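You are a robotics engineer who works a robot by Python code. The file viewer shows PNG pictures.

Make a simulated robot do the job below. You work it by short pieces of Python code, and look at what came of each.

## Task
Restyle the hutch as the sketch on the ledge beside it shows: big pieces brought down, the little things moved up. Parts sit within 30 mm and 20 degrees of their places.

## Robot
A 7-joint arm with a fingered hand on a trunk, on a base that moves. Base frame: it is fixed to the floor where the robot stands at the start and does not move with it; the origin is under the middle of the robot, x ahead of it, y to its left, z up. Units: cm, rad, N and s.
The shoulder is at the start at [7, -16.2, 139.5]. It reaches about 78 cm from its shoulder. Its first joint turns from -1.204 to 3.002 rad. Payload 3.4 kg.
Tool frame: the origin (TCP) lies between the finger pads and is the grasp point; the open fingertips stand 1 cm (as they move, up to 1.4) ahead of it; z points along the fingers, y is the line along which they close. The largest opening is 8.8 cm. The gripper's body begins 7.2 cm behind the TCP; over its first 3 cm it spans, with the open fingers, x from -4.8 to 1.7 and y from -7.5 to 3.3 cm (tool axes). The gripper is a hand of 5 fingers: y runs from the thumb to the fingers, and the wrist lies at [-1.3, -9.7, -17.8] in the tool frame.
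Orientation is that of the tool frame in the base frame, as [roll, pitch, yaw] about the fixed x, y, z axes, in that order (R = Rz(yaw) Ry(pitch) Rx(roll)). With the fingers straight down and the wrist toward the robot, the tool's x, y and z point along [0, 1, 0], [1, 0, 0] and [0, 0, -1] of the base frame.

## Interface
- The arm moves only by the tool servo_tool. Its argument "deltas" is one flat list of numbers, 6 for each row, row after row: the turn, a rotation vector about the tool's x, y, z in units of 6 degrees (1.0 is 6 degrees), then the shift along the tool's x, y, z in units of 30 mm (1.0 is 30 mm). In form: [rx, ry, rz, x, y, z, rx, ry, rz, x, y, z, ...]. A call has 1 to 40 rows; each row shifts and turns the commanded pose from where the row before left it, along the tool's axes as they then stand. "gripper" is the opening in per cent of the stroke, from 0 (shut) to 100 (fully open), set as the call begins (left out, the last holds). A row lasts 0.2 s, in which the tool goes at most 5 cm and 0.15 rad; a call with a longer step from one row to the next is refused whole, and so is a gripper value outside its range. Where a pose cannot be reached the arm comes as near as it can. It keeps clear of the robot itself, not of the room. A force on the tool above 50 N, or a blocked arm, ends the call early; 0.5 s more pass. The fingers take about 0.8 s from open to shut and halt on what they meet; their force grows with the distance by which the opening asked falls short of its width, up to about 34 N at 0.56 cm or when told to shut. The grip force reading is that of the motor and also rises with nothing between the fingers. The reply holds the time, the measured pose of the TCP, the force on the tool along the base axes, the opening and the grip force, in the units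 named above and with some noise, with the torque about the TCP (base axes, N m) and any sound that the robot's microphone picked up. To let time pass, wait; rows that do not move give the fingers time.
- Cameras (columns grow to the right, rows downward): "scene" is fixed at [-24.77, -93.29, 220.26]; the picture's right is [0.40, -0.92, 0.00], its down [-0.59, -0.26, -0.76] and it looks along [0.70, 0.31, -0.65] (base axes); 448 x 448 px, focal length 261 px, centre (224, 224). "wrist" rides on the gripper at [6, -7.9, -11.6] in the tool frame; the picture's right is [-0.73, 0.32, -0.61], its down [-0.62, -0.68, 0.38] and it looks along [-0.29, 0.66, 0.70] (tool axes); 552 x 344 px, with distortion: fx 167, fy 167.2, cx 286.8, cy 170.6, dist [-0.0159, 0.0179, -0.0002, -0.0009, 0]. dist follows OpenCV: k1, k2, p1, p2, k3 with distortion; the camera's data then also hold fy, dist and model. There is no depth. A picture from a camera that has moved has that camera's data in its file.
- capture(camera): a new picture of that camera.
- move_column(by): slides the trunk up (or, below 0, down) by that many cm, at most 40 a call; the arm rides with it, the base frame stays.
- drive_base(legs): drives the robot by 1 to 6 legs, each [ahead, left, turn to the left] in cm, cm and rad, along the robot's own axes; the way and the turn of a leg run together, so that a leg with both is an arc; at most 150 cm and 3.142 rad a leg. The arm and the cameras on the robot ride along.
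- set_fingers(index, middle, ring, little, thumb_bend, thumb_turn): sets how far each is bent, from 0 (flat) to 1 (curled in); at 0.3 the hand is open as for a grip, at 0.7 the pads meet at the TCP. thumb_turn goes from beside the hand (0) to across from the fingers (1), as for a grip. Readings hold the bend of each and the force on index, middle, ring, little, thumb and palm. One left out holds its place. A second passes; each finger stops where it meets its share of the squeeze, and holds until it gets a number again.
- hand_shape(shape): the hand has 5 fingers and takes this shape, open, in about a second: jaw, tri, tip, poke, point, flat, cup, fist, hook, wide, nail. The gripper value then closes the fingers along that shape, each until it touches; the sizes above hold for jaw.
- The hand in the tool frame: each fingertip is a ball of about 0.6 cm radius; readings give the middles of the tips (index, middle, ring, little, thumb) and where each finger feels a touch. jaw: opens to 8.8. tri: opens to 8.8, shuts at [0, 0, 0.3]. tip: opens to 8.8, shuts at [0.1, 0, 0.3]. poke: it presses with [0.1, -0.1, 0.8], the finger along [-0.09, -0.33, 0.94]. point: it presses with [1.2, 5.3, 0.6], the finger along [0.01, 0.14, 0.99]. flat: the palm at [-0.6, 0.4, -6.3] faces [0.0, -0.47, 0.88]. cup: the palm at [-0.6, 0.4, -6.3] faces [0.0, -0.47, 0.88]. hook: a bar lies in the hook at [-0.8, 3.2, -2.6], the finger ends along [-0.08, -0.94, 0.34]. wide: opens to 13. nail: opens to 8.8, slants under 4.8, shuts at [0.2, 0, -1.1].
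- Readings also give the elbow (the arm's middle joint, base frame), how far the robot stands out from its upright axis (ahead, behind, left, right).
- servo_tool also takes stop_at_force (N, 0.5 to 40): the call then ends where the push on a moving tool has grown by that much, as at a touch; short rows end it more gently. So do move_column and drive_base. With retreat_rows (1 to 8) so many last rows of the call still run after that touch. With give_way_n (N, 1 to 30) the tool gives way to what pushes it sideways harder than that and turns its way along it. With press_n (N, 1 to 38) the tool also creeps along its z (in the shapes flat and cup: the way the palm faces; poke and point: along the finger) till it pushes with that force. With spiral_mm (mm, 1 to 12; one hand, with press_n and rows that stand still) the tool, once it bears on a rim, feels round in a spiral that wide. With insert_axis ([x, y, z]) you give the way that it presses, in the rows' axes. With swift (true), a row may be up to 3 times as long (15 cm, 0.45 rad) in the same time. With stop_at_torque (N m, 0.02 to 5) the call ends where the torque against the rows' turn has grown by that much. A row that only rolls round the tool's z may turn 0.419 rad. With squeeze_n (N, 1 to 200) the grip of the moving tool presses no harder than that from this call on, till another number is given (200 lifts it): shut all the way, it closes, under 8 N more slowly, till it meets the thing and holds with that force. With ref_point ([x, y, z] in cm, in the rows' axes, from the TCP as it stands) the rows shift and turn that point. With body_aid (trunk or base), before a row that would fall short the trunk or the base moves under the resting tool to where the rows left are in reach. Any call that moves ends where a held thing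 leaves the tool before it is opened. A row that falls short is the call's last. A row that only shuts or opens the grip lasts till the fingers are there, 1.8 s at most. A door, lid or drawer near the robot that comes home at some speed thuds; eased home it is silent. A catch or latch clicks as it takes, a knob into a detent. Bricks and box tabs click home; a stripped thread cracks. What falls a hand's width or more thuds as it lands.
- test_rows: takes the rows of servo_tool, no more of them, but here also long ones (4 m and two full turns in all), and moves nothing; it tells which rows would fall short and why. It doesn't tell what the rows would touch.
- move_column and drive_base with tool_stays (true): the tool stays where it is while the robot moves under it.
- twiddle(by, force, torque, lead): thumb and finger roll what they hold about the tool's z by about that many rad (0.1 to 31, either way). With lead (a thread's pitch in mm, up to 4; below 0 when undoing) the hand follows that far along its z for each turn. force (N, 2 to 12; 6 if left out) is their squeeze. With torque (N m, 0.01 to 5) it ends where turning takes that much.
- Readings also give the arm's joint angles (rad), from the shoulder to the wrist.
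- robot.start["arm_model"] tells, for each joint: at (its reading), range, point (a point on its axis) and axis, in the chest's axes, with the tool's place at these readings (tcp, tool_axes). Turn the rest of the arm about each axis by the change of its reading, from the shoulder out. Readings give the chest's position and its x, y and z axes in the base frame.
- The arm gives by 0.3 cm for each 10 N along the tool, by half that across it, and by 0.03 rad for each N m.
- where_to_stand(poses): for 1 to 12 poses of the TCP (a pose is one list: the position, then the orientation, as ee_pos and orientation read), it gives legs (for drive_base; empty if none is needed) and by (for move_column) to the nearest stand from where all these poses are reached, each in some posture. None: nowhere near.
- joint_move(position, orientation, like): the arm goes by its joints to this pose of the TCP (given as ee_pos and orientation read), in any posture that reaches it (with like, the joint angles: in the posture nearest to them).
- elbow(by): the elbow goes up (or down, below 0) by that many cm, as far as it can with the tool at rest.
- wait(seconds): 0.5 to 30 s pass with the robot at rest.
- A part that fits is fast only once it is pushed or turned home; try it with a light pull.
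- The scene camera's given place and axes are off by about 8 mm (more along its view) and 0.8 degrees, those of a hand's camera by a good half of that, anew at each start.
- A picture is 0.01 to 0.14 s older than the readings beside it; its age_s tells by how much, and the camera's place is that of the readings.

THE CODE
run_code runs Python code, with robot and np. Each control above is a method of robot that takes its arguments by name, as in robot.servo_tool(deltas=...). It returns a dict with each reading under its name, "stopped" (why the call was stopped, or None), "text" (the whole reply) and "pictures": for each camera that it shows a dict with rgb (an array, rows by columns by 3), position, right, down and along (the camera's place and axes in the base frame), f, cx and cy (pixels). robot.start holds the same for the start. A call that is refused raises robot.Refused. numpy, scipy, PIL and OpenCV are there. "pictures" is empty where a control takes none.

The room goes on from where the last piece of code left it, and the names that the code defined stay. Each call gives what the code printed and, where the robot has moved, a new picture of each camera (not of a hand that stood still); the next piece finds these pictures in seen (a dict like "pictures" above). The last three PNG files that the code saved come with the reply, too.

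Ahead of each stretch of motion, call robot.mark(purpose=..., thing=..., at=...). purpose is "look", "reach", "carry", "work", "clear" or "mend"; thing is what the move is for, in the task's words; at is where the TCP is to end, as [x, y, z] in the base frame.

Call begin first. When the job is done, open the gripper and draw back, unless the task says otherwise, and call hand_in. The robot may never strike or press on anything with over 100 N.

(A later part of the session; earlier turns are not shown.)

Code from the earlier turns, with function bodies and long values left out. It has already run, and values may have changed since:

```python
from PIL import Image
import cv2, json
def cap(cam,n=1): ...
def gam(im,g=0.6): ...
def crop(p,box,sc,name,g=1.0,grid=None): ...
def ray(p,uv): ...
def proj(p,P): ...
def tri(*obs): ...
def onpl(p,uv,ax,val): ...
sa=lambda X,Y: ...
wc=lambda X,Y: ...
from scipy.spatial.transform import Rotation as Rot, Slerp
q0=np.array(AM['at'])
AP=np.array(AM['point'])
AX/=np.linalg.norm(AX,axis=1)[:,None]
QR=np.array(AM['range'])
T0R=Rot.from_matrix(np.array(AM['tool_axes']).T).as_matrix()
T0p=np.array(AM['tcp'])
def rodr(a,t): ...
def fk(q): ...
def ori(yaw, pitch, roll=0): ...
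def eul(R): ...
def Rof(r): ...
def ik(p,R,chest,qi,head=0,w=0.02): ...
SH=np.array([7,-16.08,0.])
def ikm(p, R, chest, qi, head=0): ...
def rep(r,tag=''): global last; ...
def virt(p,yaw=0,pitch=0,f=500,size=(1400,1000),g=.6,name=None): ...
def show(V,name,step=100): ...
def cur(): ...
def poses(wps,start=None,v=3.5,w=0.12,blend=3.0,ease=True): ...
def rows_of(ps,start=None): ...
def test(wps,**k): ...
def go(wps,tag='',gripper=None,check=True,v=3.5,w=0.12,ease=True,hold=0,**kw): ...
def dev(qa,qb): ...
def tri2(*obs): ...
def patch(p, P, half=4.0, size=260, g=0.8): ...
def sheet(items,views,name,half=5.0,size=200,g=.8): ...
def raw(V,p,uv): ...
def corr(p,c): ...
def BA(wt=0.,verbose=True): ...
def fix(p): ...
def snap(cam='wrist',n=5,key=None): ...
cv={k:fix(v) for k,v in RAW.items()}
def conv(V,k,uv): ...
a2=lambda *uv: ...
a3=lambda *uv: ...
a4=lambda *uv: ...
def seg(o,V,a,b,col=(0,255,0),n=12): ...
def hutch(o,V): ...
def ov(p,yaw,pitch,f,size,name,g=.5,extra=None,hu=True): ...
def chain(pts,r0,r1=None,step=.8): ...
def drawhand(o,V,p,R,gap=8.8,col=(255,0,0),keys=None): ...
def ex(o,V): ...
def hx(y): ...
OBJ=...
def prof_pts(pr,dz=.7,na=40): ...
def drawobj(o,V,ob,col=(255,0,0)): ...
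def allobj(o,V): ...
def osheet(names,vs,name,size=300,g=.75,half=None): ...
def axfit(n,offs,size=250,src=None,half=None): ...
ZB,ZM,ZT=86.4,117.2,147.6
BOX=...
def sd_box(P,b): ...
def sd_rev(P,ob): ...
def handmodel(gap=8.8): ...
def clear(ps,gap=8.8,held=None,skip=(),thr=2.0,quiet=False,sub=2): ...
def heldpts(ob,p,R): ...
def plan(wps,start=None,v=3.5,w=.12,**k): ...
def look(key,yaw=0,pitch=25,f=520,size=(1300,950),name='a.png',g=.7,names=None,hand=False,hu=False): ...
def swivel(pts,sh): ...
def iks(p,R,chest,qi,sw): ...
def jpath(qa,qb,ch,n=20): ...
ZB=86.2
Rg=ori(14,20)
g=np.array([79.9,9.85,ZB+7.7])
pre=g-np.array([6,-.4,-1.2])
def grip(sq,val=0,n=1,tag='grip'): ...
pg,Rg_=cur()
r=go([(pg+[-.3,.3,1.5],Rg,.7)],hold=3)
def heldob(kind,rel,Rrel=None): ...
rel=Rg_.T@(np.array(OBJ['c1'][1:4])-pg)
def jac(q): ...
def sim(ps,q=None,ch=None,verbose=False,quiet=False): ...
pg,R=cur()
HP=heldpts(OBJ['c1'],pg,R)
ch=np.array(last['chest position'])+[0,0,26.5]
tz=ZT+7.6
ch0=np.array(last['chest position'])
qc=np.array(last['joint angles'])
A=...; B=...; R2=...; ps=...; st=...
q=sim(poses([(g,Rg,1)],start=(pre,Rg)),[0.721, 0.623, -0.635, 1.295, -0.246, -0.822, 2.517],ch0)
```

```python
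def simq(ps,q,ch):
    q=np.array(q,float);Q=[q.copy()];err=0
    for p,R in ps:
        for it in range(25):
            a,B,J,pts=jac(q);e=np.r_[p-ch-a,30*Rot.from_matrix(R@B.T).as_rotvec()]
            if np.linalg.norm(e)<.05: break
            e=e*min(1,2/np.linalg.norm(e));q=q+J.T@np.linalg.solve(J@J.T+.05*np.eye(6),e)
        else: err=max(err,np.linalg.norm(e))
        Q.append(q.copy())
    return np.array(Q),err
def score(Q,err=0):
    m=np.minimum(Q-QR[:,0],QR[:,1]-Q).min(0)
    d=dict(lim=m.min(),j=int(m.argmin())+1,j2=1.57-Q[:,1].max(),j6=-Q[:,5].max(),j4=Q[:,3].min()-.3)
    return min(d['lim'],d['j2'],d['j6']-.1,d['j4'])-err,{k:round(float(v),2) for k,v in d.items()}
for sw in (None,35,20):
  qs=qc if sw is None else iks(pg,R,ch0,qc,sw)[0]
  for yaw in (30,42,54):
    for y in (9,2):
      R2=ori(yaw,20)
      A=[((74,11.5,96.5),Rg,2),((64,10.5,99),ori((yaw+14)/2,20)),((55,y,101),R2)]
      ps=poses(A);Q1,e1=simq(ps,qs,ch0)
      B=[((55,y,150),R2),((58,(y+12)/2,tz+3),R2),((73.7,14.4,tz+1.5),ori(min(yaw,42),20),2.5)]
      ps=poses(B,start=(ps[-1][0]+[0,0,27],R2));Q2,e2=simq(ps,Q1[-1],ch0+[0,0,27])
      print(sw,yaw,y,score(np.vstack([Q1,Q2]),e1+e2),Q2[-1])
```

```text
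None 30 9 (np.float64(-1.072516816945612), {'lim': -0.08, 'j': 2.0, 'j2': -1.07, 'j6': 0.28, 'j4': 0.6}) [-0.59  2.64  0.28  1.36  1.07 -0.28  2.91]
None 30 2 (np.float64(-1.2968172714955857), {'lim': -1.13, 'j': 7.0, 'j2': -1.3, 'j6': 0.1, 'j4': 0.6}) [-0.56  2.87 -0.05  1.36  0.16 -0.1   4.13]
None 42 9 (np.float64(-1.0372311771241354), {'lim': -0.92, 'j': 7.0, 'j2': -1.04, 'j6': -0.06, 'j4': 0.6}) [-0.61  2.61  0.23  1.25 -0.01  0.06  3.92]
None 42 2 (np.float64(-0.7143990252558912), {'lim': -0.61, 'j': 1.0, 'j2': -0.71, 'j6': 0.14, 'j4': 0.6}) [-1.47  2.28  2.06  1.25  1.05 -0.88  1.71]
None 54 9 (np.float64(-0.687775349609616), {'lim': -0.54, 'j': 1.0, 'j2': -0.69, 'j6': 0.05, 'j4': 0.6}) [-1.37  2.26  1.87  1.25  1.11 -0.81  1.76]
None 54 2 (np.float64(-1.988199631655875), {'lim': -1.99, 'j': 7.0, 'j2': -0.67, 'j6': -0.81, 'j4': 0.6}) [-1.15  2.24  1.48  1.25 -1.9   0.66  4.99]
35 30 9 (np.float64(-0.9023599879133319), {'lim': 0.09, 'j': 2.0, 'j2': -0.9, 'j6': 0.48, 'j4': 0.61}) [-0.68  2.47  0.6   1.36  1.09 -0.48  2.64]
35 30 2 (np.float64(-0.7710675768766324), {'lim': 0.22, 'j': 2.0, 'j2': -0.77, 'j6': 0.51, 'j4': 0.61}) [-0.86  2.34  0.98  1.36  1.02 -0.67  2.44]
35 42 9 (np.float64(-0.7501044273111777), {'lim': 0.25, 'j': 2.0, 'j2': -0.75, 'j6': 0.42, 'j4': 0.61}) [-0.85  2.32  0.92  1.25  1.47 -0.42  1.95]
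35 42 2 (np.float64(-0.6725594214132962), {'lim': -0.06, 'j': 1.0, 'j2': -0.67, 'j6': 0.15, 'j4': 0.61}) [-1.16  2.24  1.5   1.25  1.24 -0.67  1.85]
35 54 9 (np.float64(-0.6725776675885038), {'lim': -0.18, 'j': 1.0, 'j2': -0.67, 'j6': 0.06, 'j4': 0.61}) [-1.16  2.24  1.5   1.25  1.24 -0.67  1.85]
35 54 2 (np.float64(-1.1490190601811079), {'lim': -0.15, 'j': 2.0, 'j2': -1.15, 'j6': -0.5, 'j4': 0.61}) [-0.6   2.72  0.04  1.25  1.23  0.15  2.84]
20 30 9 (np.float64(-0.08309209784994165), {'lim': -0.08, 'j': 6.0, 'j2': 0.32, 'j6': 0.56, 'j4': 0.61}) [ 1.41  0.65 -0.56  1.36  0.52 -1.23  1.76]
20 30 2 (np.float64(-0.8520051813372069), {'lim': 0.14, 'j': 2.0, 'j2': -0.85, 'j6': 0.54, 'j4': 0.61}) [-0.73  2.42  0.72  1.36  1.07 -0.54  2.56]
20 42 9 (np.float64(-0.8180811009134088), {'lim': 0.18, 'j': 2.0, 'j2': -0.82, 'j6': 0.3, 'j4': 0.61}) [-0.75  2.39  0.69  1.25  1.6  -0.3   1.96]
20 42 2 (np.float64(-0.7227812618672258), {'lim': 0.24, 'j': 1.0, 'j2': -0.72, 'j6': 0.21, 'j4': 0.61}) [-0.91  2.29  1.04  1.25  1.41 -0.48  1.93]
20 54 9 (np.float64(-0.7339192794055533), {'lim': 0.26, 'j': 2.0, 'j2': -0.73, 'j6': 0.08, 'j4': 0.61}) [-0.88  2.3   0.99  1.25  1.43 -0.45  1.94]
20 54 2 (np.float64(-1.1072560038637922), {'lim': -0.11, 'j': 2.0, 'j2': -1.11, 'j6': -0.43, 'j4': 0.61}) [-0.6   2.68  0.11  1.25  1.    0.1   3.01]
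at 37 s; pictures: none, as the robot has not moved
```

```python
for sw in (None,25):
  qs=qc if sw is None else iks(pg,R,ch0,qc,sw)[0]
  for db in ((-7,-4),(-7,-9),(-8,-14)):
    for yaw in (25,35,45):
      R2=ori(yaw,20);D=np.array([*db,27])
      A=[((74,11.5,96.5),Rg,2),((55-db[0],11,99),ori(20,20))]
      ps=poses(A);Q1,e1=simq(ps,qs,ch0)
      B=[((55,12,150),R2),((58,13,tz+3),R2),((73.7,14.4,tz+1.5),R2,2.5)]
      ps=poses(B,start=(ps[-1][0]+D,ps[-1][1]));Q2,e2=simq(ps,Q1[-1],ch0+D)
      print(sw,db,yaw,score(np.vstack([Q1,Q2]),e1+e2),Q2[-1])
```

```text
None (-7, -4) 25 (np.float64(-0.16247235654445547), {'lim': -0.16, 'j': 6.0, 'j2': 0.54, 'j6': 0.64, 'j4': 0.6}) [ 1.57  0.41 -0.7   0.93  0.35 -1.07  1.84]
None (-7, -4) 35 (np.float64(0.031548994102044814), {'lim': 0.03, 'j': 6.0, 'j2': 0.48, 'j6': 0.64, 'j4': 0.58}) [ 1.58  0.46 -0.7   0.88  0.6  -0.96  1.62]
None (-7, -4) 45 (np.float64(0.19894257930361658), {'lim': 0.2, 'j': 6.0, 'j2': 0.41, 'j6': 0.64, 'j4': 0.43}) [ 1.63  0.47 -0.7   0.73  0.92 -0.87  1.3 ]
None (-7, -9) 25 (np.float64(-0.27352125200077126), {'lim': -0.27, 'j': 6.0, 'j2': 0.58, 'j6': 0.64, 'j4': 0.6}) [ 1.57  0.33 -0.72  0.97  0.27 -1.13  1.93]
None (-7, -9) 35 (np.float64(-0.08681227440347561), {'lim': -0.09, 'j': 6.0, 'j2': 0.55, 'j6': 0.64, 'j4': 0.6}) [ 1.57  0.39 -0.71  0.95  0.5  -1.02  1.74]
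None (-7, -9) 45 (np.float64(0.1056914161119995), {'lim': 0.11, 'j': 6.0, 'j2': 0.49, 'j6': 0.64, 'j4': 0.54}) [ 1.6   0.42 -0.72  0.84  0.79 -0.91  1.47]
None (-8, -14) 25 (np.float64(-0.3461261980227772), {'lim': -0.35, 'j': 6.0, 'j2': 0.61, 'j6': 0.64, 'j4': 0.56}) [ 1.6   0.2  -0.73  0.86  0.19 -1.12  1.98]
None (-8, -14) 35 (np.float64(-0.16471952090993658), {'lim': -0.16, 'j': 6.0, 'j2': 0.6, 'j6': 0.64, 'j4': 0.57}) [ 1.59  0.27 -0.72  0.87  0.41 -1.01  1.8 ]
None (-8, -14) 45 (np.float64(0.029998721381823135), {'lim': 0.03, 'j': 6.0, 'j2': 0.58, 'j6': 0.64, 'j4': 0.5}) [ 1.62  0.31 -0.73  0.8   0.69 -0.9   1.55]
25 (-7, -4) 25 (np.float64(-0.2583462558535403), {'lim': -0.26, 'j': 6.0, 'j2': 0.85, 'j6': 0.58, 'j4': 0.61}) [ 1.51  0.33 -0.46  0.93  0.2  -1.1   1.71]
25 (-7, -4) 35 (np.float64(-0.10367338362790957), {'lim': -0.1, 'j': 6.0, 'j2': 0.76, 'j6': 0.58, 'j4': 0.58}) [ 1.53  0.38 -0.47  0.88  0.46 -1.01  1.51]
25 (-7, -4) 45 (np.float64(0.05549318717466889), {'lim': 0.06, 'j': 6.0, 'j2': 0.66, 'j6': 0.58, 'j4': 0.43}) [ 1.59  0.41 -0.48  0.73  0.76 -0.93  1.23]
25 (-7, -9) 25 (np.float64(-0.35060792928590523), {'lim': -0.35, 'j': 6.0, 'j2': 0.9, 'j6': 0.58, 'j4': 0.61}) [ 1.5   0.24 -0.47  0.97  0.11 -1.16  1.79]
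25 (-7, -9) 35 (np.float64(-0.20441697835329964), {'lim': -0.2, 'j': 6.0, 'j2': 0.85, 'j6': 0.58, 'j4': 0.61}) [ 1.51  0.3  -0.47  0.95  0.35 -1.07  1.61]
25 (-7, -9) 45 (np.float64(-0.04500127363186435), {'lim': -0.05, 'j': 6.0, 'j2': 0.77, 'j6': 0.58, 'j4': 0.54}) [ 1.55  0.35 -0.48  0.84  0.64 -0.98  1.38]
25 (-8, -14) 25 (np.float64(-0.3907159567165548), {'lim': -0.39, 'j': 6.0, 'j2': 0.93, 'j6': 0.58, 'j4': 0.56}) [ 1.54  0.12 -0.48  0.86  0.01 -1.14  1.85]
25 (-8, -14) 35 (np.float64(-0.26163142445074095), {'lim': -0.26, 'j': 6.0, 'j2': 0.91, 'j6': 0.58, 'j4': 0.57}) [ 1.54  0.19 -0.48  0.87  0.25 -1.05  1.67]
25 (-8, -14) 45 (np.float64(-0.11022589728581078), {'lim': -0.11, 'j': 6.0, 'j2': 0.86, 'j6': 0.58, 'j4': 0.5}) [ 1.56  0.24 -0.48  0.8   0.53 -0.96  1.45]
at 37 s; pictures: none, as the robot has not moved
```

```python
HELD=HP;GAP=2.5;SKIP=()
def mv(wps,tag='',gripper=None,minc=0.3,mins=0.05,dry=False,v=3.2,w=.1,skip=(),gap=None,**kw):
    ps=poses(wps,v=v,w=w)
    c=clear(ps,gap=gap if gap is not None else (last['finger_gap'] if gripper is None else max(last['finger_gap'],gripper*.088)),held=HELD,skip=tuple(SKIP)+tuple(skip),thr=1.5)
    Q,e=simq(ps,last['joint angles'],np.array(last['chest position']));s=score(Q,e);print('  joints',round(s[0],2),s[1],'step',np.abs(np.diff(Q,axis=0)).max().round(2))
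    sim(ps) if dry else None
    if dry: return
    assert s[0]>mins,'joint margin'
    assert not c or c[0][0]>=minc,'clearance'
    return go(wps,tag,gripper=gripper,v=v,w=w,**kw)
def drive(dx,dy,check=True,minc=1.0,**kw):
    # dx,dy in the room's axes; also undoes heading drift
    h=last['robot x, y, heading'][2];c,s=np.cos(h),np.sin(h);p,R=cur()
    if check and not kw.get('tool_stays'):
        n=int(np.hypot(dx,dy)/3)+2;cc=clear([(p+np.array([dx,dy,0])*t,R) for t in np.linspace(0,1,n)],gap=last['finger_gap'],held=HELD,skip=SKIP,thr=2.5,sub=1)
        assert not cc or cc[0][0]>=minc,'clearance'
    return rep(robot.drive_base(legs=[[c*dx+s*dy,-s*dx+c*dy,-h if abs(h)>.012 else 0]],**kw),'drive')
def column(by,check=True,minc=1.0,**kw):
    p,R=cur()
    if check and not kw.get('tool_stays'):
        cc=clear([(p+np.array([0,0,by])*t,R) for t in np.linspace(0,1,int(abs(by)/2)+2)],gap=last['finger_gap'],held=HELD,skip=SKIP,thr=2.5,sub=1)
        assert not cc or cc[0][0]>=minc,'clearance'
    return rep(robot.move_column(by=by,**kw),'column')
tgt=np.array([73.7,14.4,ZT]);R2=ori(43,20);ptc=tgt-R2@rel
robot.mark(purpose='carry',thing='left candlestick',at=ptc.tolist())
mv([((74,11.5,96.5),Rg,2),((62,11,99),ori(20,20))])
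drive(-7,-3);column(27)
mv([((55,11,150),R2),((58,13,ptc[2]+3.2),R2),((ptc[0]-5,14,ptc[2]+2.5),R2,2.5)])
cv['W10']=snap(key='W10');OBJ['c1']=heldob('candle',rel);V=look('W10',0,25,520,(1300,900),hu=True);del OBJ['c1']
```

```text
clear(9 rows): [(0.7, 'relish', 'HELD', 0), (1.4, 'floor', 'HELD', 0)]
  joints 0.4 {'lim': 0.4, 'j': 6.0, 'j2': 0.58, 'j6': 0.64, 'j4': 0.6} step 0.16
 t 38.8 pos [62.3, 11.23, 98.85] F [0.5, -0.3, -2.5] M [-0.02, 0.02, 0.02] gap 2.36 ff [5.0, 4.7, 1.6, 0.1, 9.1, 0.1] q [0.41, 0.983, -0.555, 1.944, -0.124, -1.018, 2.595] elb [19.61, 1.47, 102.07] base [3.41, 42.82, 0.004] chz 117.66  
  off by [ 0.3   0.23 -0.15] 0.5
clear(4 rows): []
drive t 40.3 pos [54.86, 7.76, 98.83] F [-0.6, 0.3, -2.1] M [-0.03, -0.05, 0.01] gap 2.36 ff [5.1, 4.8, 1.6, 0.0, 9.0, 0.0] q [0.41, 0.983, -0.555, 1.944, -0.12, -1.016, 2.594] elb [12.9, -1.26, 101.88] base [-3.77, 39.3, -0.005] chz 117.75  
clear(15 rows): []
column t 44.1 pos [54.95, 7.92, 125.73] F [-0.3, 0.6, -2.4] M [0.0, 0.0, 0.01] gap 2.28 ff [5.6, 5.9, 1.4, 0.0, 9.1, 0.0] q [0.41, 0.981, -0.555, 1.943, -0.122, -1.016, 2.594] elb [12.75, -1.74, 128.48] base [-3.78, 39.29, -0.005] chz 144.72  
clear(17 rows): []
  joints 0.19 {'lim': 0.19, 'j': 6.0, 'j2': 0.39, 'j6': 0.97, 'j4': 0.83} step 0.14
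 t 48.5 pos [68.71, 13.91, 157.88] F [-0.8, -0.9, -2.1] M [-0.02, 0.02, 0.0] gap 2.23 ff [4.9, 5.7, 1.6, 0.1, 9.0, 0.1] q [1.525, 0.632, -0.675, 1.14, 0.831, -1.035, 1.539] elb [29.3, 6.33, 146.03] base [-3.78, 39.29, -0.005] chz 144.86
at 49 s; pictures: scene, wrist, a.png
```

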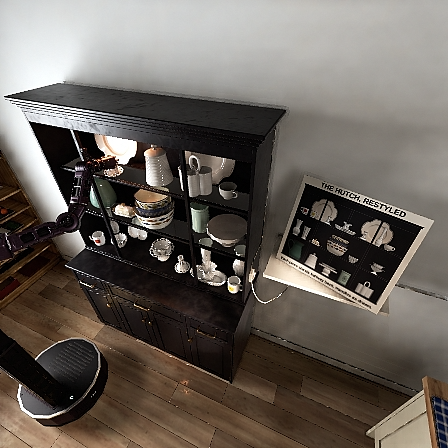

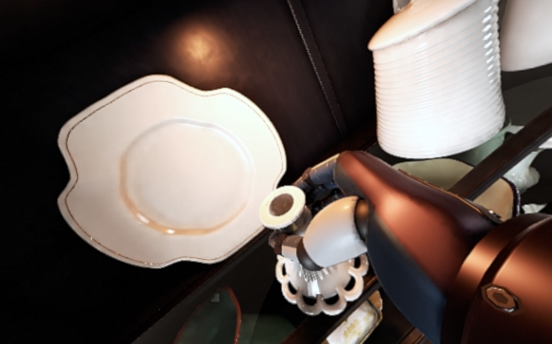

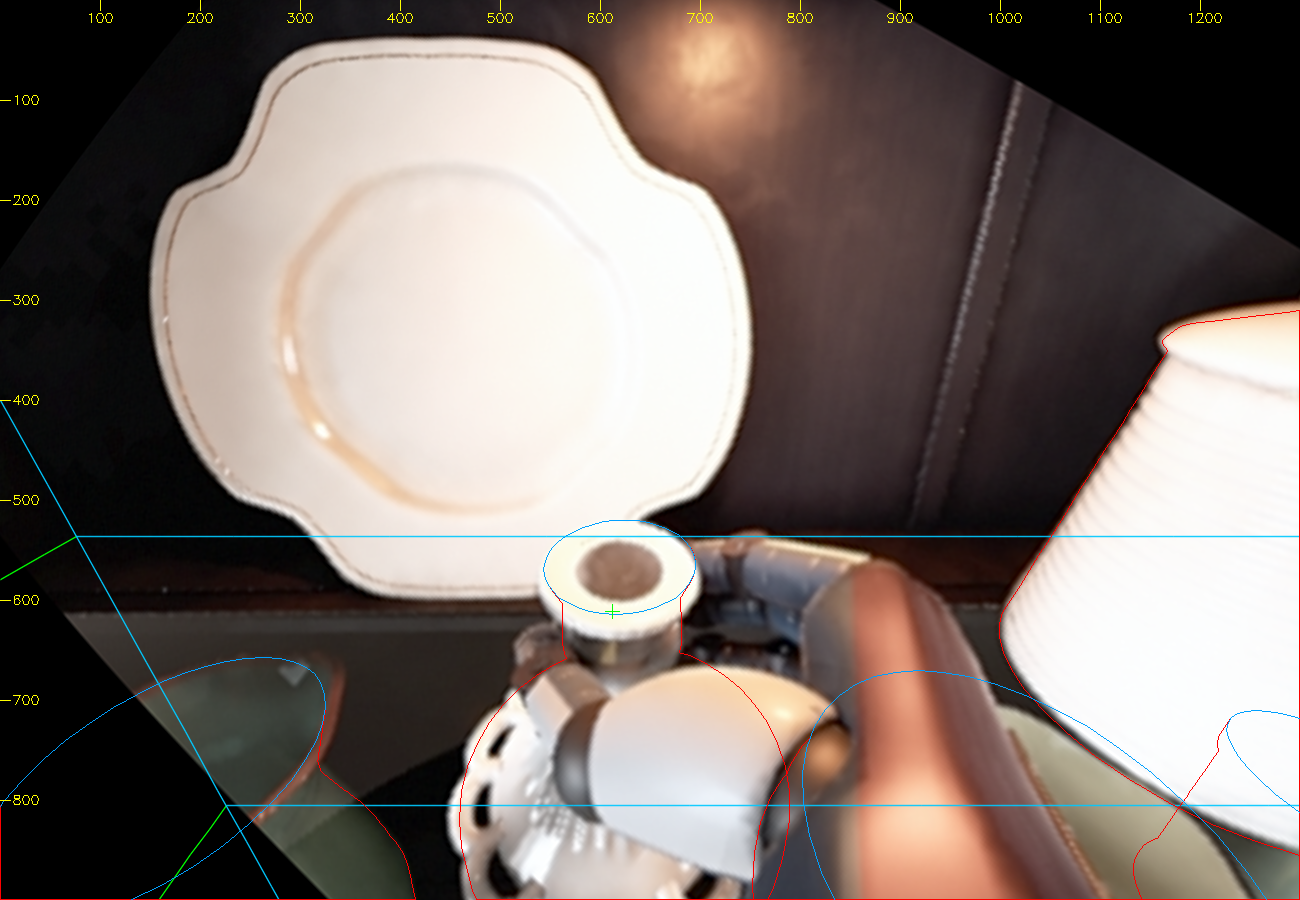

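```python
def touch(dmax=1.8,f=2.5,step=.15,dirn=(0,0,-1),tag='touch'):
    p,R=cur();n=int(np.ceil(dmax/step));d=np.array(dirn,float)
    ps=[(p+d*step*(i+1),R) for i in range(n)]
    return rep(robot.servo_tool(deltas=rows_of(ps),stop_at_force=f),tag)
mv([(ptc+[0,0,.9],R2,1.5)])
r=touch();print('expected z',ptc[2]);print(r['text'][:260])
cv['W11']=snap(key='W11');OBJ['c1']=heldob('candle',rel);print(OBJ['c1']);V=look('W11',0,35,520,(1300,900))
```

```text
clear(6 rows): [(0.9, 'top', 'HELD', 5)]
  joints 0.38 {'lim': 0.38, 'j': 6.0, 'j2': 0.94, 'j6': 0.88, 'j4': 0.48} step 0.09
 t 50.3 pos [73.3, 14.88, 155.97] F [0.9, -0.4, -2.7] M [-0.01, 0.03, 0.02] gap 2.23 ff [4.9, 5.6, 1.9, 0.0, 9.0, 0.1] q [1.59, 0.48, -0.686, 0.799, 0.843, -0.887, 1.375] elb [31.64, 10.55, 147.62] base [-3.78, 39.29, -0.005] chz 144.86  
touch t 51.9 pos [73.38, 14.8, 155.64] F [-0.4, 0.2, -1.4] M [-0.05, 0.01, -0.03] gap 2.29 ff [4.7, 4.6, 3.2, 0.1, 9.1, 0.0] q [1.581, 0.483, -0.684, 0.805, 0.84, -0.883, 1.377] elb [31.32, 10.38, 147.55] base [-3.78, 39.29, -0.005] chz 144.86 STOP stopped in row 6: the force on the tool changed by as much as was asked; the commanded pose now lies on the row's line, as far along as the tool got
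expected z 155.19999763744983
clock: 51.9
ee_pos: [73.38, 14.8, 155.64]
orientation: [-3.131, -1.219, 0.741]
force: [-0.4, 0.2, -1.4]
moment: [-0.05, 0.01, -0.03]
finger_gap: 2.29
gripper_force: 10.1
shape: jaw
bend: [0.62, 0.6, 0.63, 0.66, 0.57, 1.0]
finger forces: [4.7, 4.6, 3.2, 0.1, 9.
('candle', np.float64(73.4751423498022), np.float64(14.555897465431643), np.float64(148.03929859250533))
at 52 s; pictures: scene, wrist, a.png
```

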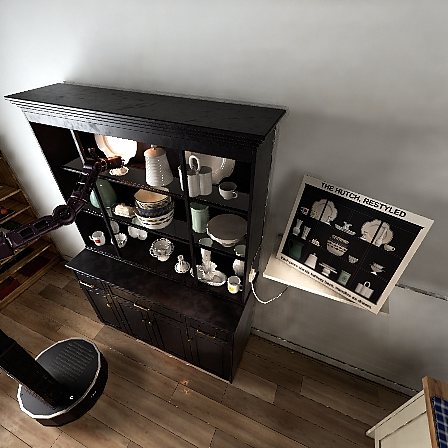

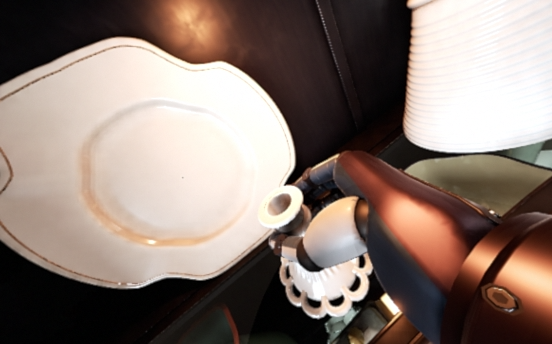

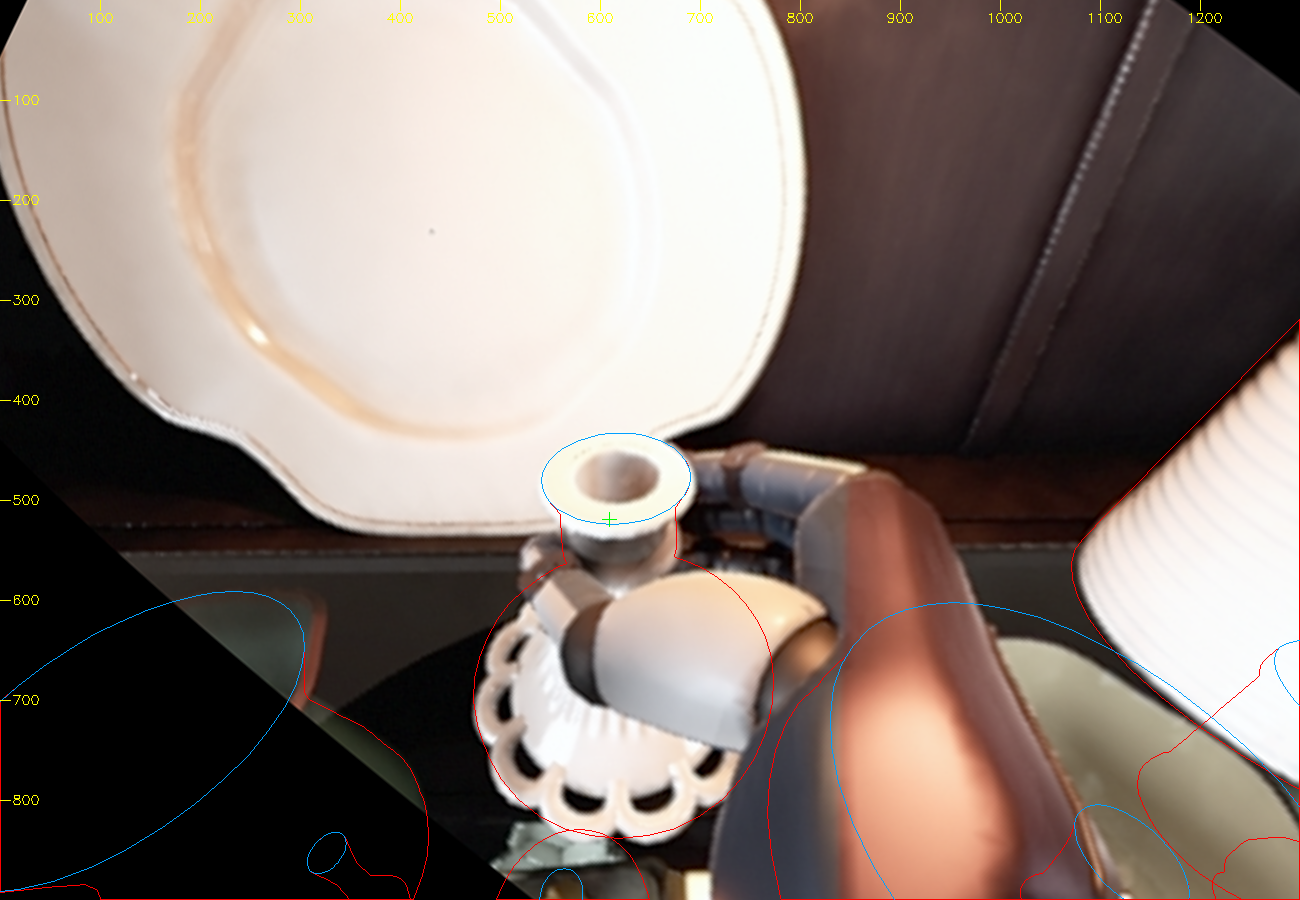

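```python
ZT=147.9;BOX['top']=(64.8,92,-66,52,145.8,ZT);OBJ['c1']=('candle',73.5,14.6,ZT);HELD=None
def state(): 
    p,R=cur();return dict(p=p,R=R,q=np.array(last['joint angles']),ch=np.array(last['chest position']))
def run_sim(steps,st=None,verbose=False,v=3.2,w=.1):
    st=dict(st or state());QQ=[st['q'][None]];E=0;segs=[]
    for s in steps:
        if s[0]=='arm':
            ps=poses(s[1],start=(st['p'],st['R']),v=v,w=w);Q,e=simq(ps,st['q'],st['ch']);QQ.append(Q);E=max(E,e)
            if verbose: print(' arm',score(Q,e)[1],'err',round(e,1),'step',np.abs(np.diff(Q,axis=0)).max().round(2),'end',Q[-1],'sw',round(swivel(fk(Q[-1])[2],SH)))
            segs.append((ps,Q[1:],[st['ch']]*len(ps)));st.update(p=ps[-1][0],R=ps[-1][1],q=Q[-1])
        elif s[0] in('base','stay'):
            D=np.array(s[1],float);n=int(np.linalg.norm(D)/3)+2;ts=np.linspace(0,1,n)
            if s[0]=='base':
                segs.append(([(st['p']+D*t,st['R']) for t in ts],[st['q']]*n,[st['ch']+D*t for t in ts]));st.update(p=st['p']+D,ch=st['ch']+D)
            else:
                Q,e=simq([(st['p']-D*t,st['R']) for t in ts],st['q'],st['ch']);QQ.append(Q);E=max(E,e)
                segs.append(([(st['p'],st['R'])]*n,Q[1:],[st['ch']+D*t for t in ts]));st.update(ch=st['ch']+D,q=Q[-1])
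        elif s[0]=='elbow':
            Q=[st['q']];z0=fk(st['q'])[2][3][2]
            for k in range(200):
                a,B,J,pts=jac(Q[-1])
                if abs(pts[3][2]-z0)>=abs(s[1]): break
                nv=np.linalg.svd(J)[2][-1];dz=fk(Q[-1]+1e-3*nv)[2][3][2]-pts[3][2]
                if abs(dz)<2e-4: break
                qn=Q[-1]+.03*nv*np.sign(dz*s[1]);Q.append(simq([(st['p'],st['R'])],qn,st['ch'])[0][-1])
            QQ.append(np.array(Q));st['q']=Q[-1]
            if verbose: print(' elbow',Q[-1],'sw',round(swivel(fk(Q[-1])[2],SH)))
    sc=score(np.vstack(QQ),E);st['segs']=segs;return sc,st
def armclear(segs,skip=(),thr=2.5):
    res={}
    for ps,Q,chs in segs:
        for q,c in list(zip(Q,chs))[::1]:
            pts=fk(q)[2]+c;P=np.vstack([np.linspace(pts[3],pts[5],8)]);rr=np.linspace(5.5,4.3,8)
            for n,b in BOX.items(): res[n]=min(res.get(n,99),(sd_box(P,b)-rr).min())
            for n,b in OBJ.items():
                if n not in skip and np.linalg.norm(pts[5]-b[1:4])<45: res[n]=min(res.get(n,99),(sd_rev(P,b)-rr).min())
    print('forearm:',sorted((round(float(v),1),k) for k,v in res.items() if v<thr))
def full(steps,st=None,gap=8.8,held=None,skip=(),thr=2.0):
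    sc,s2=run_sim(steps,st,True);print('score',round(sc[0],2),sc[1])
    for ps,_,_ in s2['segs']: clear(ps,gap=gap,held=held,skip=skip,thr=thr)
    armclear(s2['segs'],skip);return s2
p,R=cur();cp=np.array([72.3,-4.9,ZB+11.6]);Rc=ori(38,45)
res=[]
for by in (-10,-14,-18):
  for bx in (0,3):
    for zs in (122,130,138):
      steps=[('arm',[(p+[-7,-3,.5],R,2),((54,8,155),R),((53,7,145-30+0),ori(38,35))]),('base',(bx,by,zs-144.9)),('arm',[(cp+[-6,-3,6],Rc),(cp,Rc)])]
      sc,st=run_sim(steps);print(by,bx,zs,round(sc[0],2),sc[1],st['q'],round(swivel(fk(st['q'])[2],SH)))
```

```text
-10 0 122 0.17 {'lim': 0.26, 'j': 6.0, 'j2': 0.27, 'j6': 0.51, 'j4': 0.17} [ 1.19  0.51 -0.89  0.47  0.95 -0.51  1.08] 59
-10 0 130 -2.02 {'lim': 0.25, 'j': 4.0, 'j2': 0.27, 'j6': 0.24, 'j4': -0.02} [ 1.1   0.48 -1.47  0.39  1.49 -0.24  1.1 ] 93
-10 0 138 -2.94 {'lim': -0.94, 'j': 3.0, 'j2': 0.27, 'j6': -0.26, 'j4': -0.18} [ 1.13  0.1  -3.46  0.22  1.34  0.23  3.14] -157
-10 3 122 0.26 {'lim': 0.26, 'j': 6.0, 'j2': 0.27, 'j6': 0.57, 'j4': 0.51} [ 1.05  0.68 -0.87  0.88  0.75 -0.63  1.39] 63
-10 3 130 0.25 {'lim': 0.26, 'j': 6.0, 'j2': 0.27, 'j6': 0.36, 'j4': 0.25} [ 1.03  0.55 -0.99  0.55  0.93 -0.36  1.23] 68
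-10 3 138 -2.16 {'lim': 0.11, 'j': 4.0, 'j2': 0.27, 'j6': 0.17, 'j4': -0.16} [ 0.91  0.28 -0.63  0.14  1.8  -0.21 -0.02] -134
-14 0 122 0.26 {'lim': 0.26, 'j': 6.0, 'j2': 0.27, 'j6': 0.57, 'j4': 0.4} [ 1.13  0.52 -0.88  0.7   0.69 -0.61  1.38] 59
-14 0 130 -2.13 {'lim': 0.14, 'j': 4.0, 'j2': 0.27, 'j6': 0.23, 'j4': -0.13} [ 1.16  0.34 -1.52  0.17  1.75 -0.23  0.87] -89
-14 0 138 -3.87 {'lim': -1.87, 'j': 3.0, 'j2': 0.27, 'j6': -0.3, 'j4': -0.94} [ 1.15  0.09 -4.44 -0.64  2.56  0.3   2.94] 70
-14 3 122 0.26 {'lim': 0.26, 'j': 6.0, 'j2': 0.27, 'j6': 0.57, 'j4': 0.51} [ 1.01  0.65 -0.85  1.    0.59 -0.72  1.55] 61
-14 3 130 0.26 {'lim': 0.26, 'j': 6.0, 'j2': 0.27, 'j6': 0.47, 'j4': 0.44} [ 0.96  0.55 -0.91  0.74  0.58 -0.47  1.54] 64
-14 3 138 -2.4 {'lim': -0.4, 'j': 3.0, 'j2': 0.27, 'j6': -0.1, 'j4': -0.09} [ 1.21  0.2  -2.96  0.32  1.46  0.1   2.55] 174
-18 0 122 0.26 {'lim': 0.26, 'j': 6.0, 'j2': 0.27, 'j6': 0.57, 'j4': 0.51} [ 1.09  0.49 -0.86  0.81  0.54 -0.69  1.54] 57
-18 0 130 0.1 {'lim': 0.26, 'j': 6.0, 'j2': 0.27, 'j6': 0.37, 'j4': 0.1} [ 1.08  0.34 -0.92  0.4   0.64 -0.37  1.41] 59
-18 0 138 -3.58 {'lim': -1.58, 'j': 3.0, 'j2': 0.27, 'j6': -0.16, 'j4': -0.14} [ 1.02  0.   -4.14  0.16  1.27  0.16  3.93] 59
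-18 3 122 0.26 {'lim': 0.26, 'j': 6.0, 'j2': 0.27, 'j6': 0.57, 'j4': 0.51} [ 0.99  0.6  -0.83  1.09  0.47 -0.8   1.66] 59
-18 3 130 0.26 {'lim': 0.26, 'j': 6.0, 'j2': 0.27, 'j6': 0.57, 'j4': 0.51} [ 0.92  0.51 -0.87  0.86  0.4  -0.57  1.69] 60
-18 3 138 -0.6 {'lim': 0.17, 'j': 4.0, 'j2': 0.27, 'j6': 0.05, 'j4': -0.1} [ 1.08  0.27 -2.01  0.2   1.08 -0.05  2.02] 166
at 52 s; pictures: none, as the robot has not moved
```

```python
def release(val,tag='release',n=1):
    return rep(robot.servo_tool(deltas=[0.]*6*n,gripper=val),tag)
p,R=cur();Rc=ori(38,45)
steps=[('arm',[(p+[-7,-3,.6],R,2),((54,8,155),R),((50,9,124),ori(38,42))]),('base',(3.5,-14,0)),('base',(0,0,-18))]
s2=full(steps,gap=7)
robot.mark(purpose='clear',thing='left candlestick',at=[54,8,155])
release(72)
mv([(p+[-7,-3,.6],R,2),((54,8,155),R),((50,9,124),ori(38,42))])
robot.mark(purpose='reach',thing='compote',at=[53.5,-5,106])
drive(3.5,-14);column(-18)
r=rep(robot.hand_shape(shape='wide'));print(r['fingertips'],r['bend'])
cv['W12']=snap(key='W12');V12=look('W12',0,35,560,(1400,1100))
cv['S12']=snap('scene',8,'S12');ov(cv['S12'],41,33,1900,(1500,1400),'b.png',.55,allobj,hu=False);
```

```text
arm {'lim': 0.26, 'j': 6.0, 'j2': 0.24, 'j6': 0.88, 'j4': 0.51} err 0 step 0.14 end [ 0.47  1.26 -0.65  2.06  0.41 -0.92  2.16] sw 83
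score 0.24 {'lim': 0.26, 'j': 6.0, 'j2': 0.24, 'j6': 0.88, 'j4': 0.51}
clear(20 rows): [(1.1, 'o:c1', 'fing', 1)]
clear(6 rows): []
clear(8 rows): []
forearm: []
release t 53.7 pos [73.36, 14.82, 155.62] F [0.7, 1.0, 0.0] M [-0.02, 0.02, -0.02] gap 6.4 ff [0.0, 0.0, 0.0, 0.0, 0.0, 0.0] q [1.576, 0.485, -0.682, 0.812, 0.84, -0.883, 1.379] elb [31.45, 10.2, 147.28] base [-3.78, 39.29, -0.005] chz 144.86  
clear(20 rows): [(0.9, 'o:c1', 'fing', 1)]
  joints 0.24 {'lim': 0.26, 'j': 6.0, 'j2': 0.24, 'j6': 0.88, 'j4': 0.51} step 0.14
 t 58.9 pos [49.96, 8.98, 123.82] F [-0.1, -0.4, 0.6] M [0.01, 0.01, 0.0] gap 6.4 ff [0.0, 0.0, 0.0, 0.1, 0.0, 0.0] q [0.454, 1.243, -0.62, 2.049, 0.412, -0.925, 2.131] elb [10.62, -4.99, 135.43] base [-3.78, 39.29, -0.005] chz 144.74  
clear(6 rows): []
drive t 61.0 pos [53.44, -5.22, 123.85] F [-0.1, 0.6, -0.2] M [0.02, 0.01, 0.01] gap 6.4 ff [0.1, 0.0, 0.1, 0.0, 0.0, 0.0] q [0.454, 1.241, -0.62, 2.049, 0.41, -0.927, 2.131] elb [13.82, -19.33, 135.62] base [-0.01, 25.57, -0.009] chz 144.83  
clear(11 rows): []
column t 63.9 pos [53.49, -5.33, 105.84] F [-0.4, -0.6, 0.4] M [-0.04, 0.01, 0.0] gap 6.4 ff [0.1, 0.1, 0.0, 0.0, 0.1, 0.1] q [0.443, 1.241, -0.609, 2.049, 0.41, -0.925, 2.128] elb [13.98, -19.54, 117.76] base [-0.01, 25.57, -0.009] chz 126.92  
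 t 64.8 pos [53.41, -5.32, 105.92] F [0.3, 0.3, -0.1] M [-0.02, 0.01, -0.04] gap 12.85 ff [0.1, 0.1, 0.0, 0.0, 0.0, 0.0] q [0.442, 1.241, -0.609, 2.049, 0.41, -0.923, 2.128] elb [13.78, -19.55, 117.47] base [-0.01, 25.57, -0.009] chz 126.91  
[[0.46, 6.99, -1.16], [-0.92, 6.92, -0.97], [-2.29, 6.98, -1.22], [-3.78, 6.17, -2.83], [-0.12, -6.96, -1.18]] [0.13, 0.16, 0.15, 0.05, 0.0, 1.0]
at 65 s; pictures: scene, wrist, a.png, b.png
```

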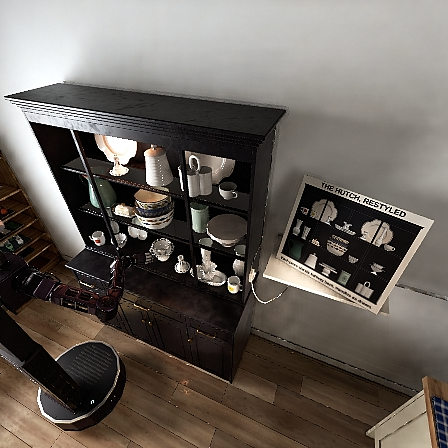

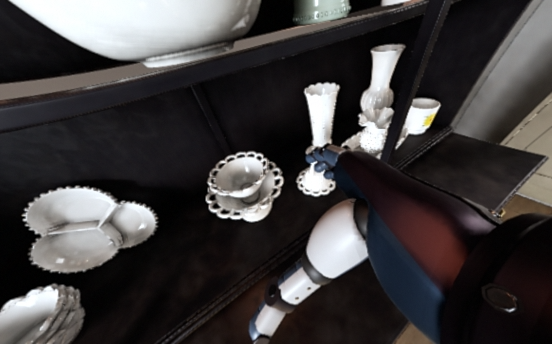

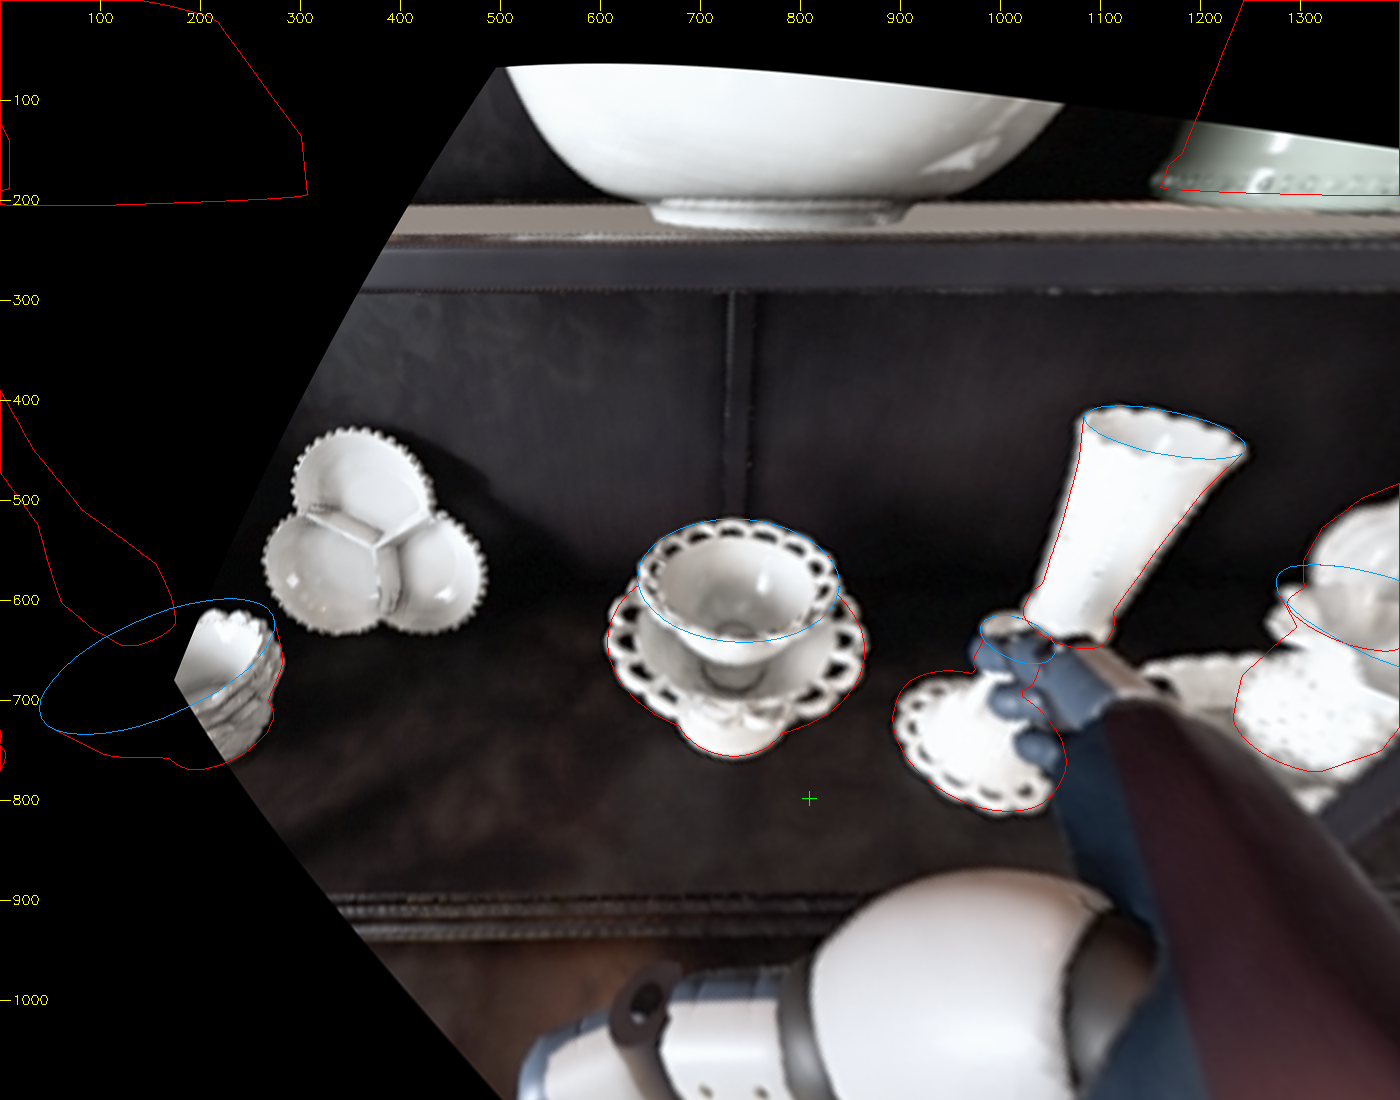

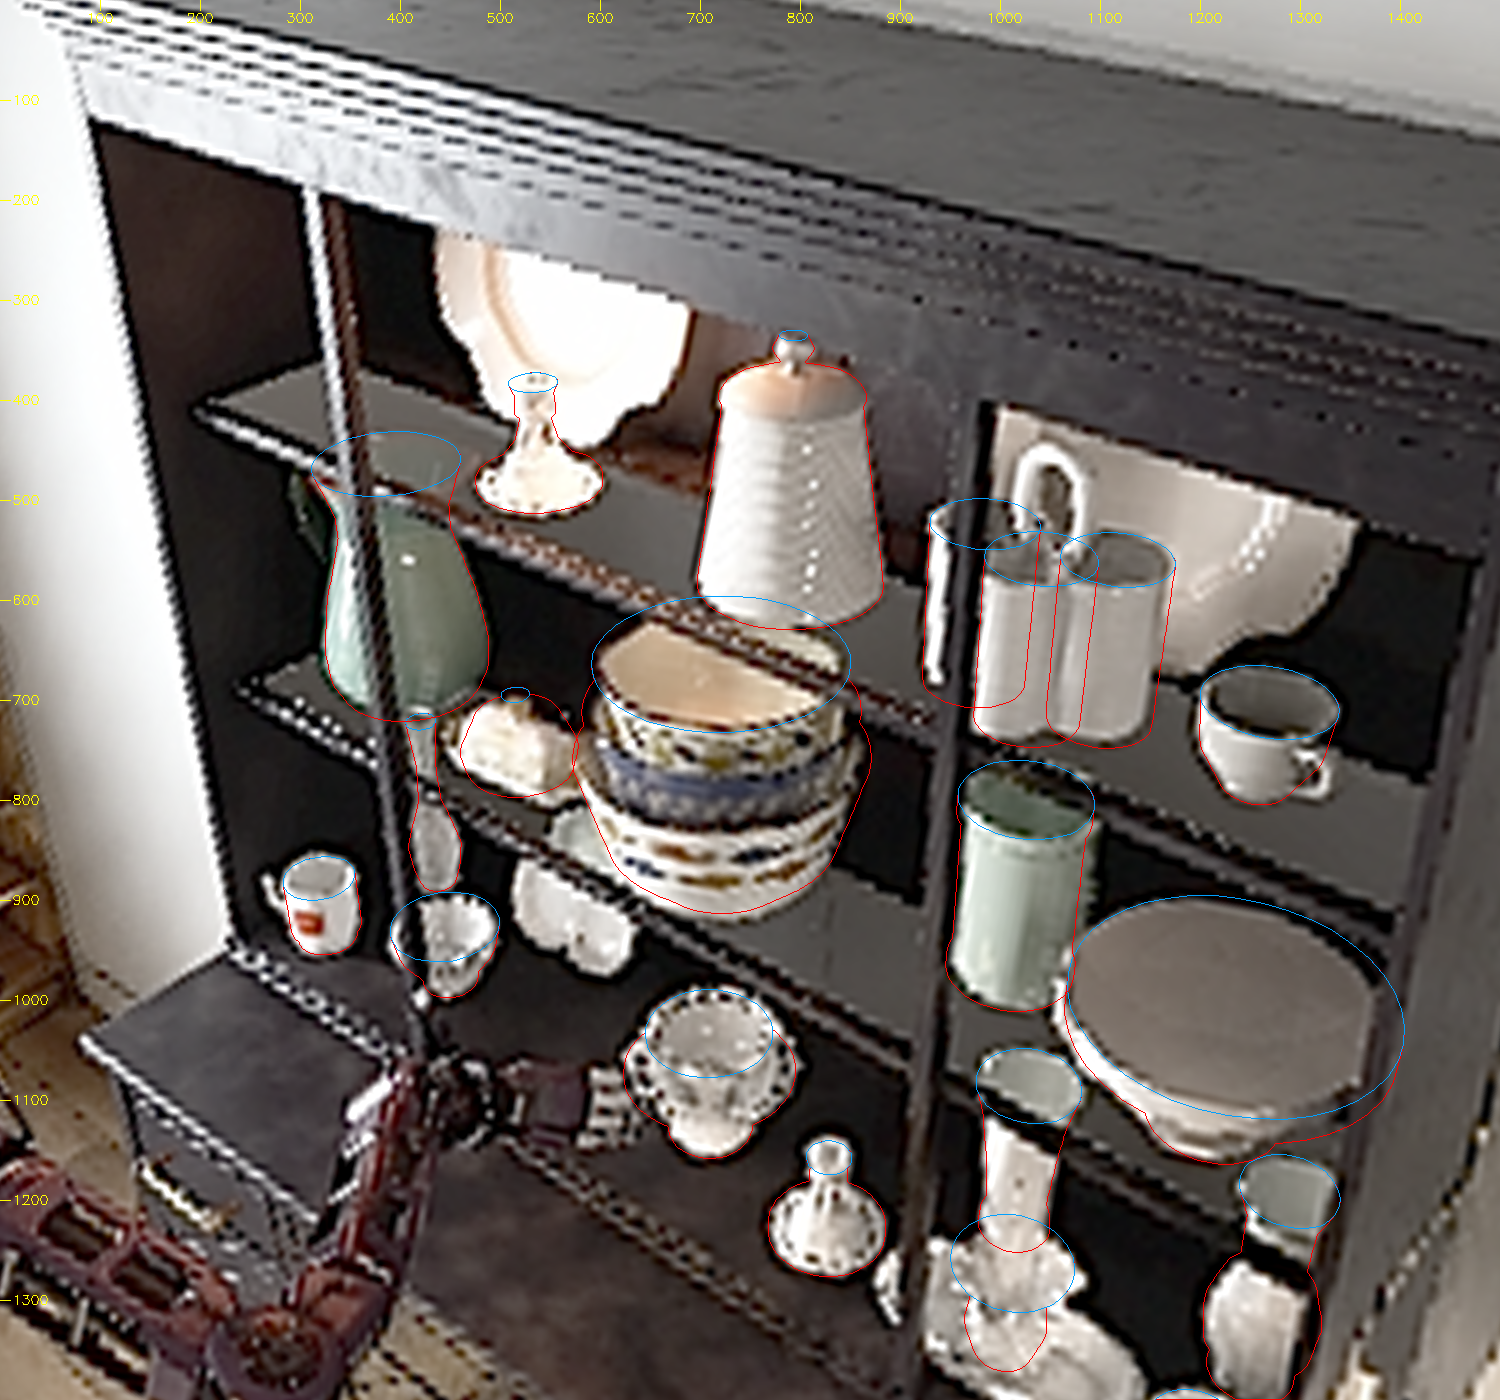

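```python
def toolcam():
    p,R=cur();c=cv['W12'];return dict(c,position=R.T@(c['position']-p),right=R.T@c['right'],down=R.T@c['down'],along=R.T@c['along'])
TC=toolcam();print(TC['position'])
def topview(key,x=0,sc=40):
    Y,Z=np.meshgrid(np.arange(-9,9,1/sc),np.arange(3,-11,-1/sc));P=np.stack([0*Y+x,Y,Z],-1)
    uv=proj(TC,P.reshape(-1,3)).reshape(Y.shape+(2,)).astype(np.float32)
    o=cv2.remap(gam(cv[key]['rgb'],.6),uv[...,0],uv[...,1],cv2.INTER_CUBIC)
    for y in range(-8,9,2): cv2.line(o,((y+9)*sc,0),((y+9)*sc,14*sc),(0,160,0),1);cv2.putText(o,str(y),((y+9)*sc+2,12),0,.45,(255,255,0),1)
    for z in range(-10,3,2): cv2.line(o,(0,(3-z)*sc),(18*sc,(3-z)*sc),(0,160,0),1);cv2.putText(o,str(z),(2,(3-z)*sc-2),0,.45,(255,255,0),1)
    return o
Image.fromarray(np.vstack([np.hstack([topview('W12'),topview('W4')]),np.hstack([topview('W8'),topview('W11')])])).save('a.png')
```

```text
[  6.5   -6.67 -11.65]
at 65 s; pictures: a.png
```

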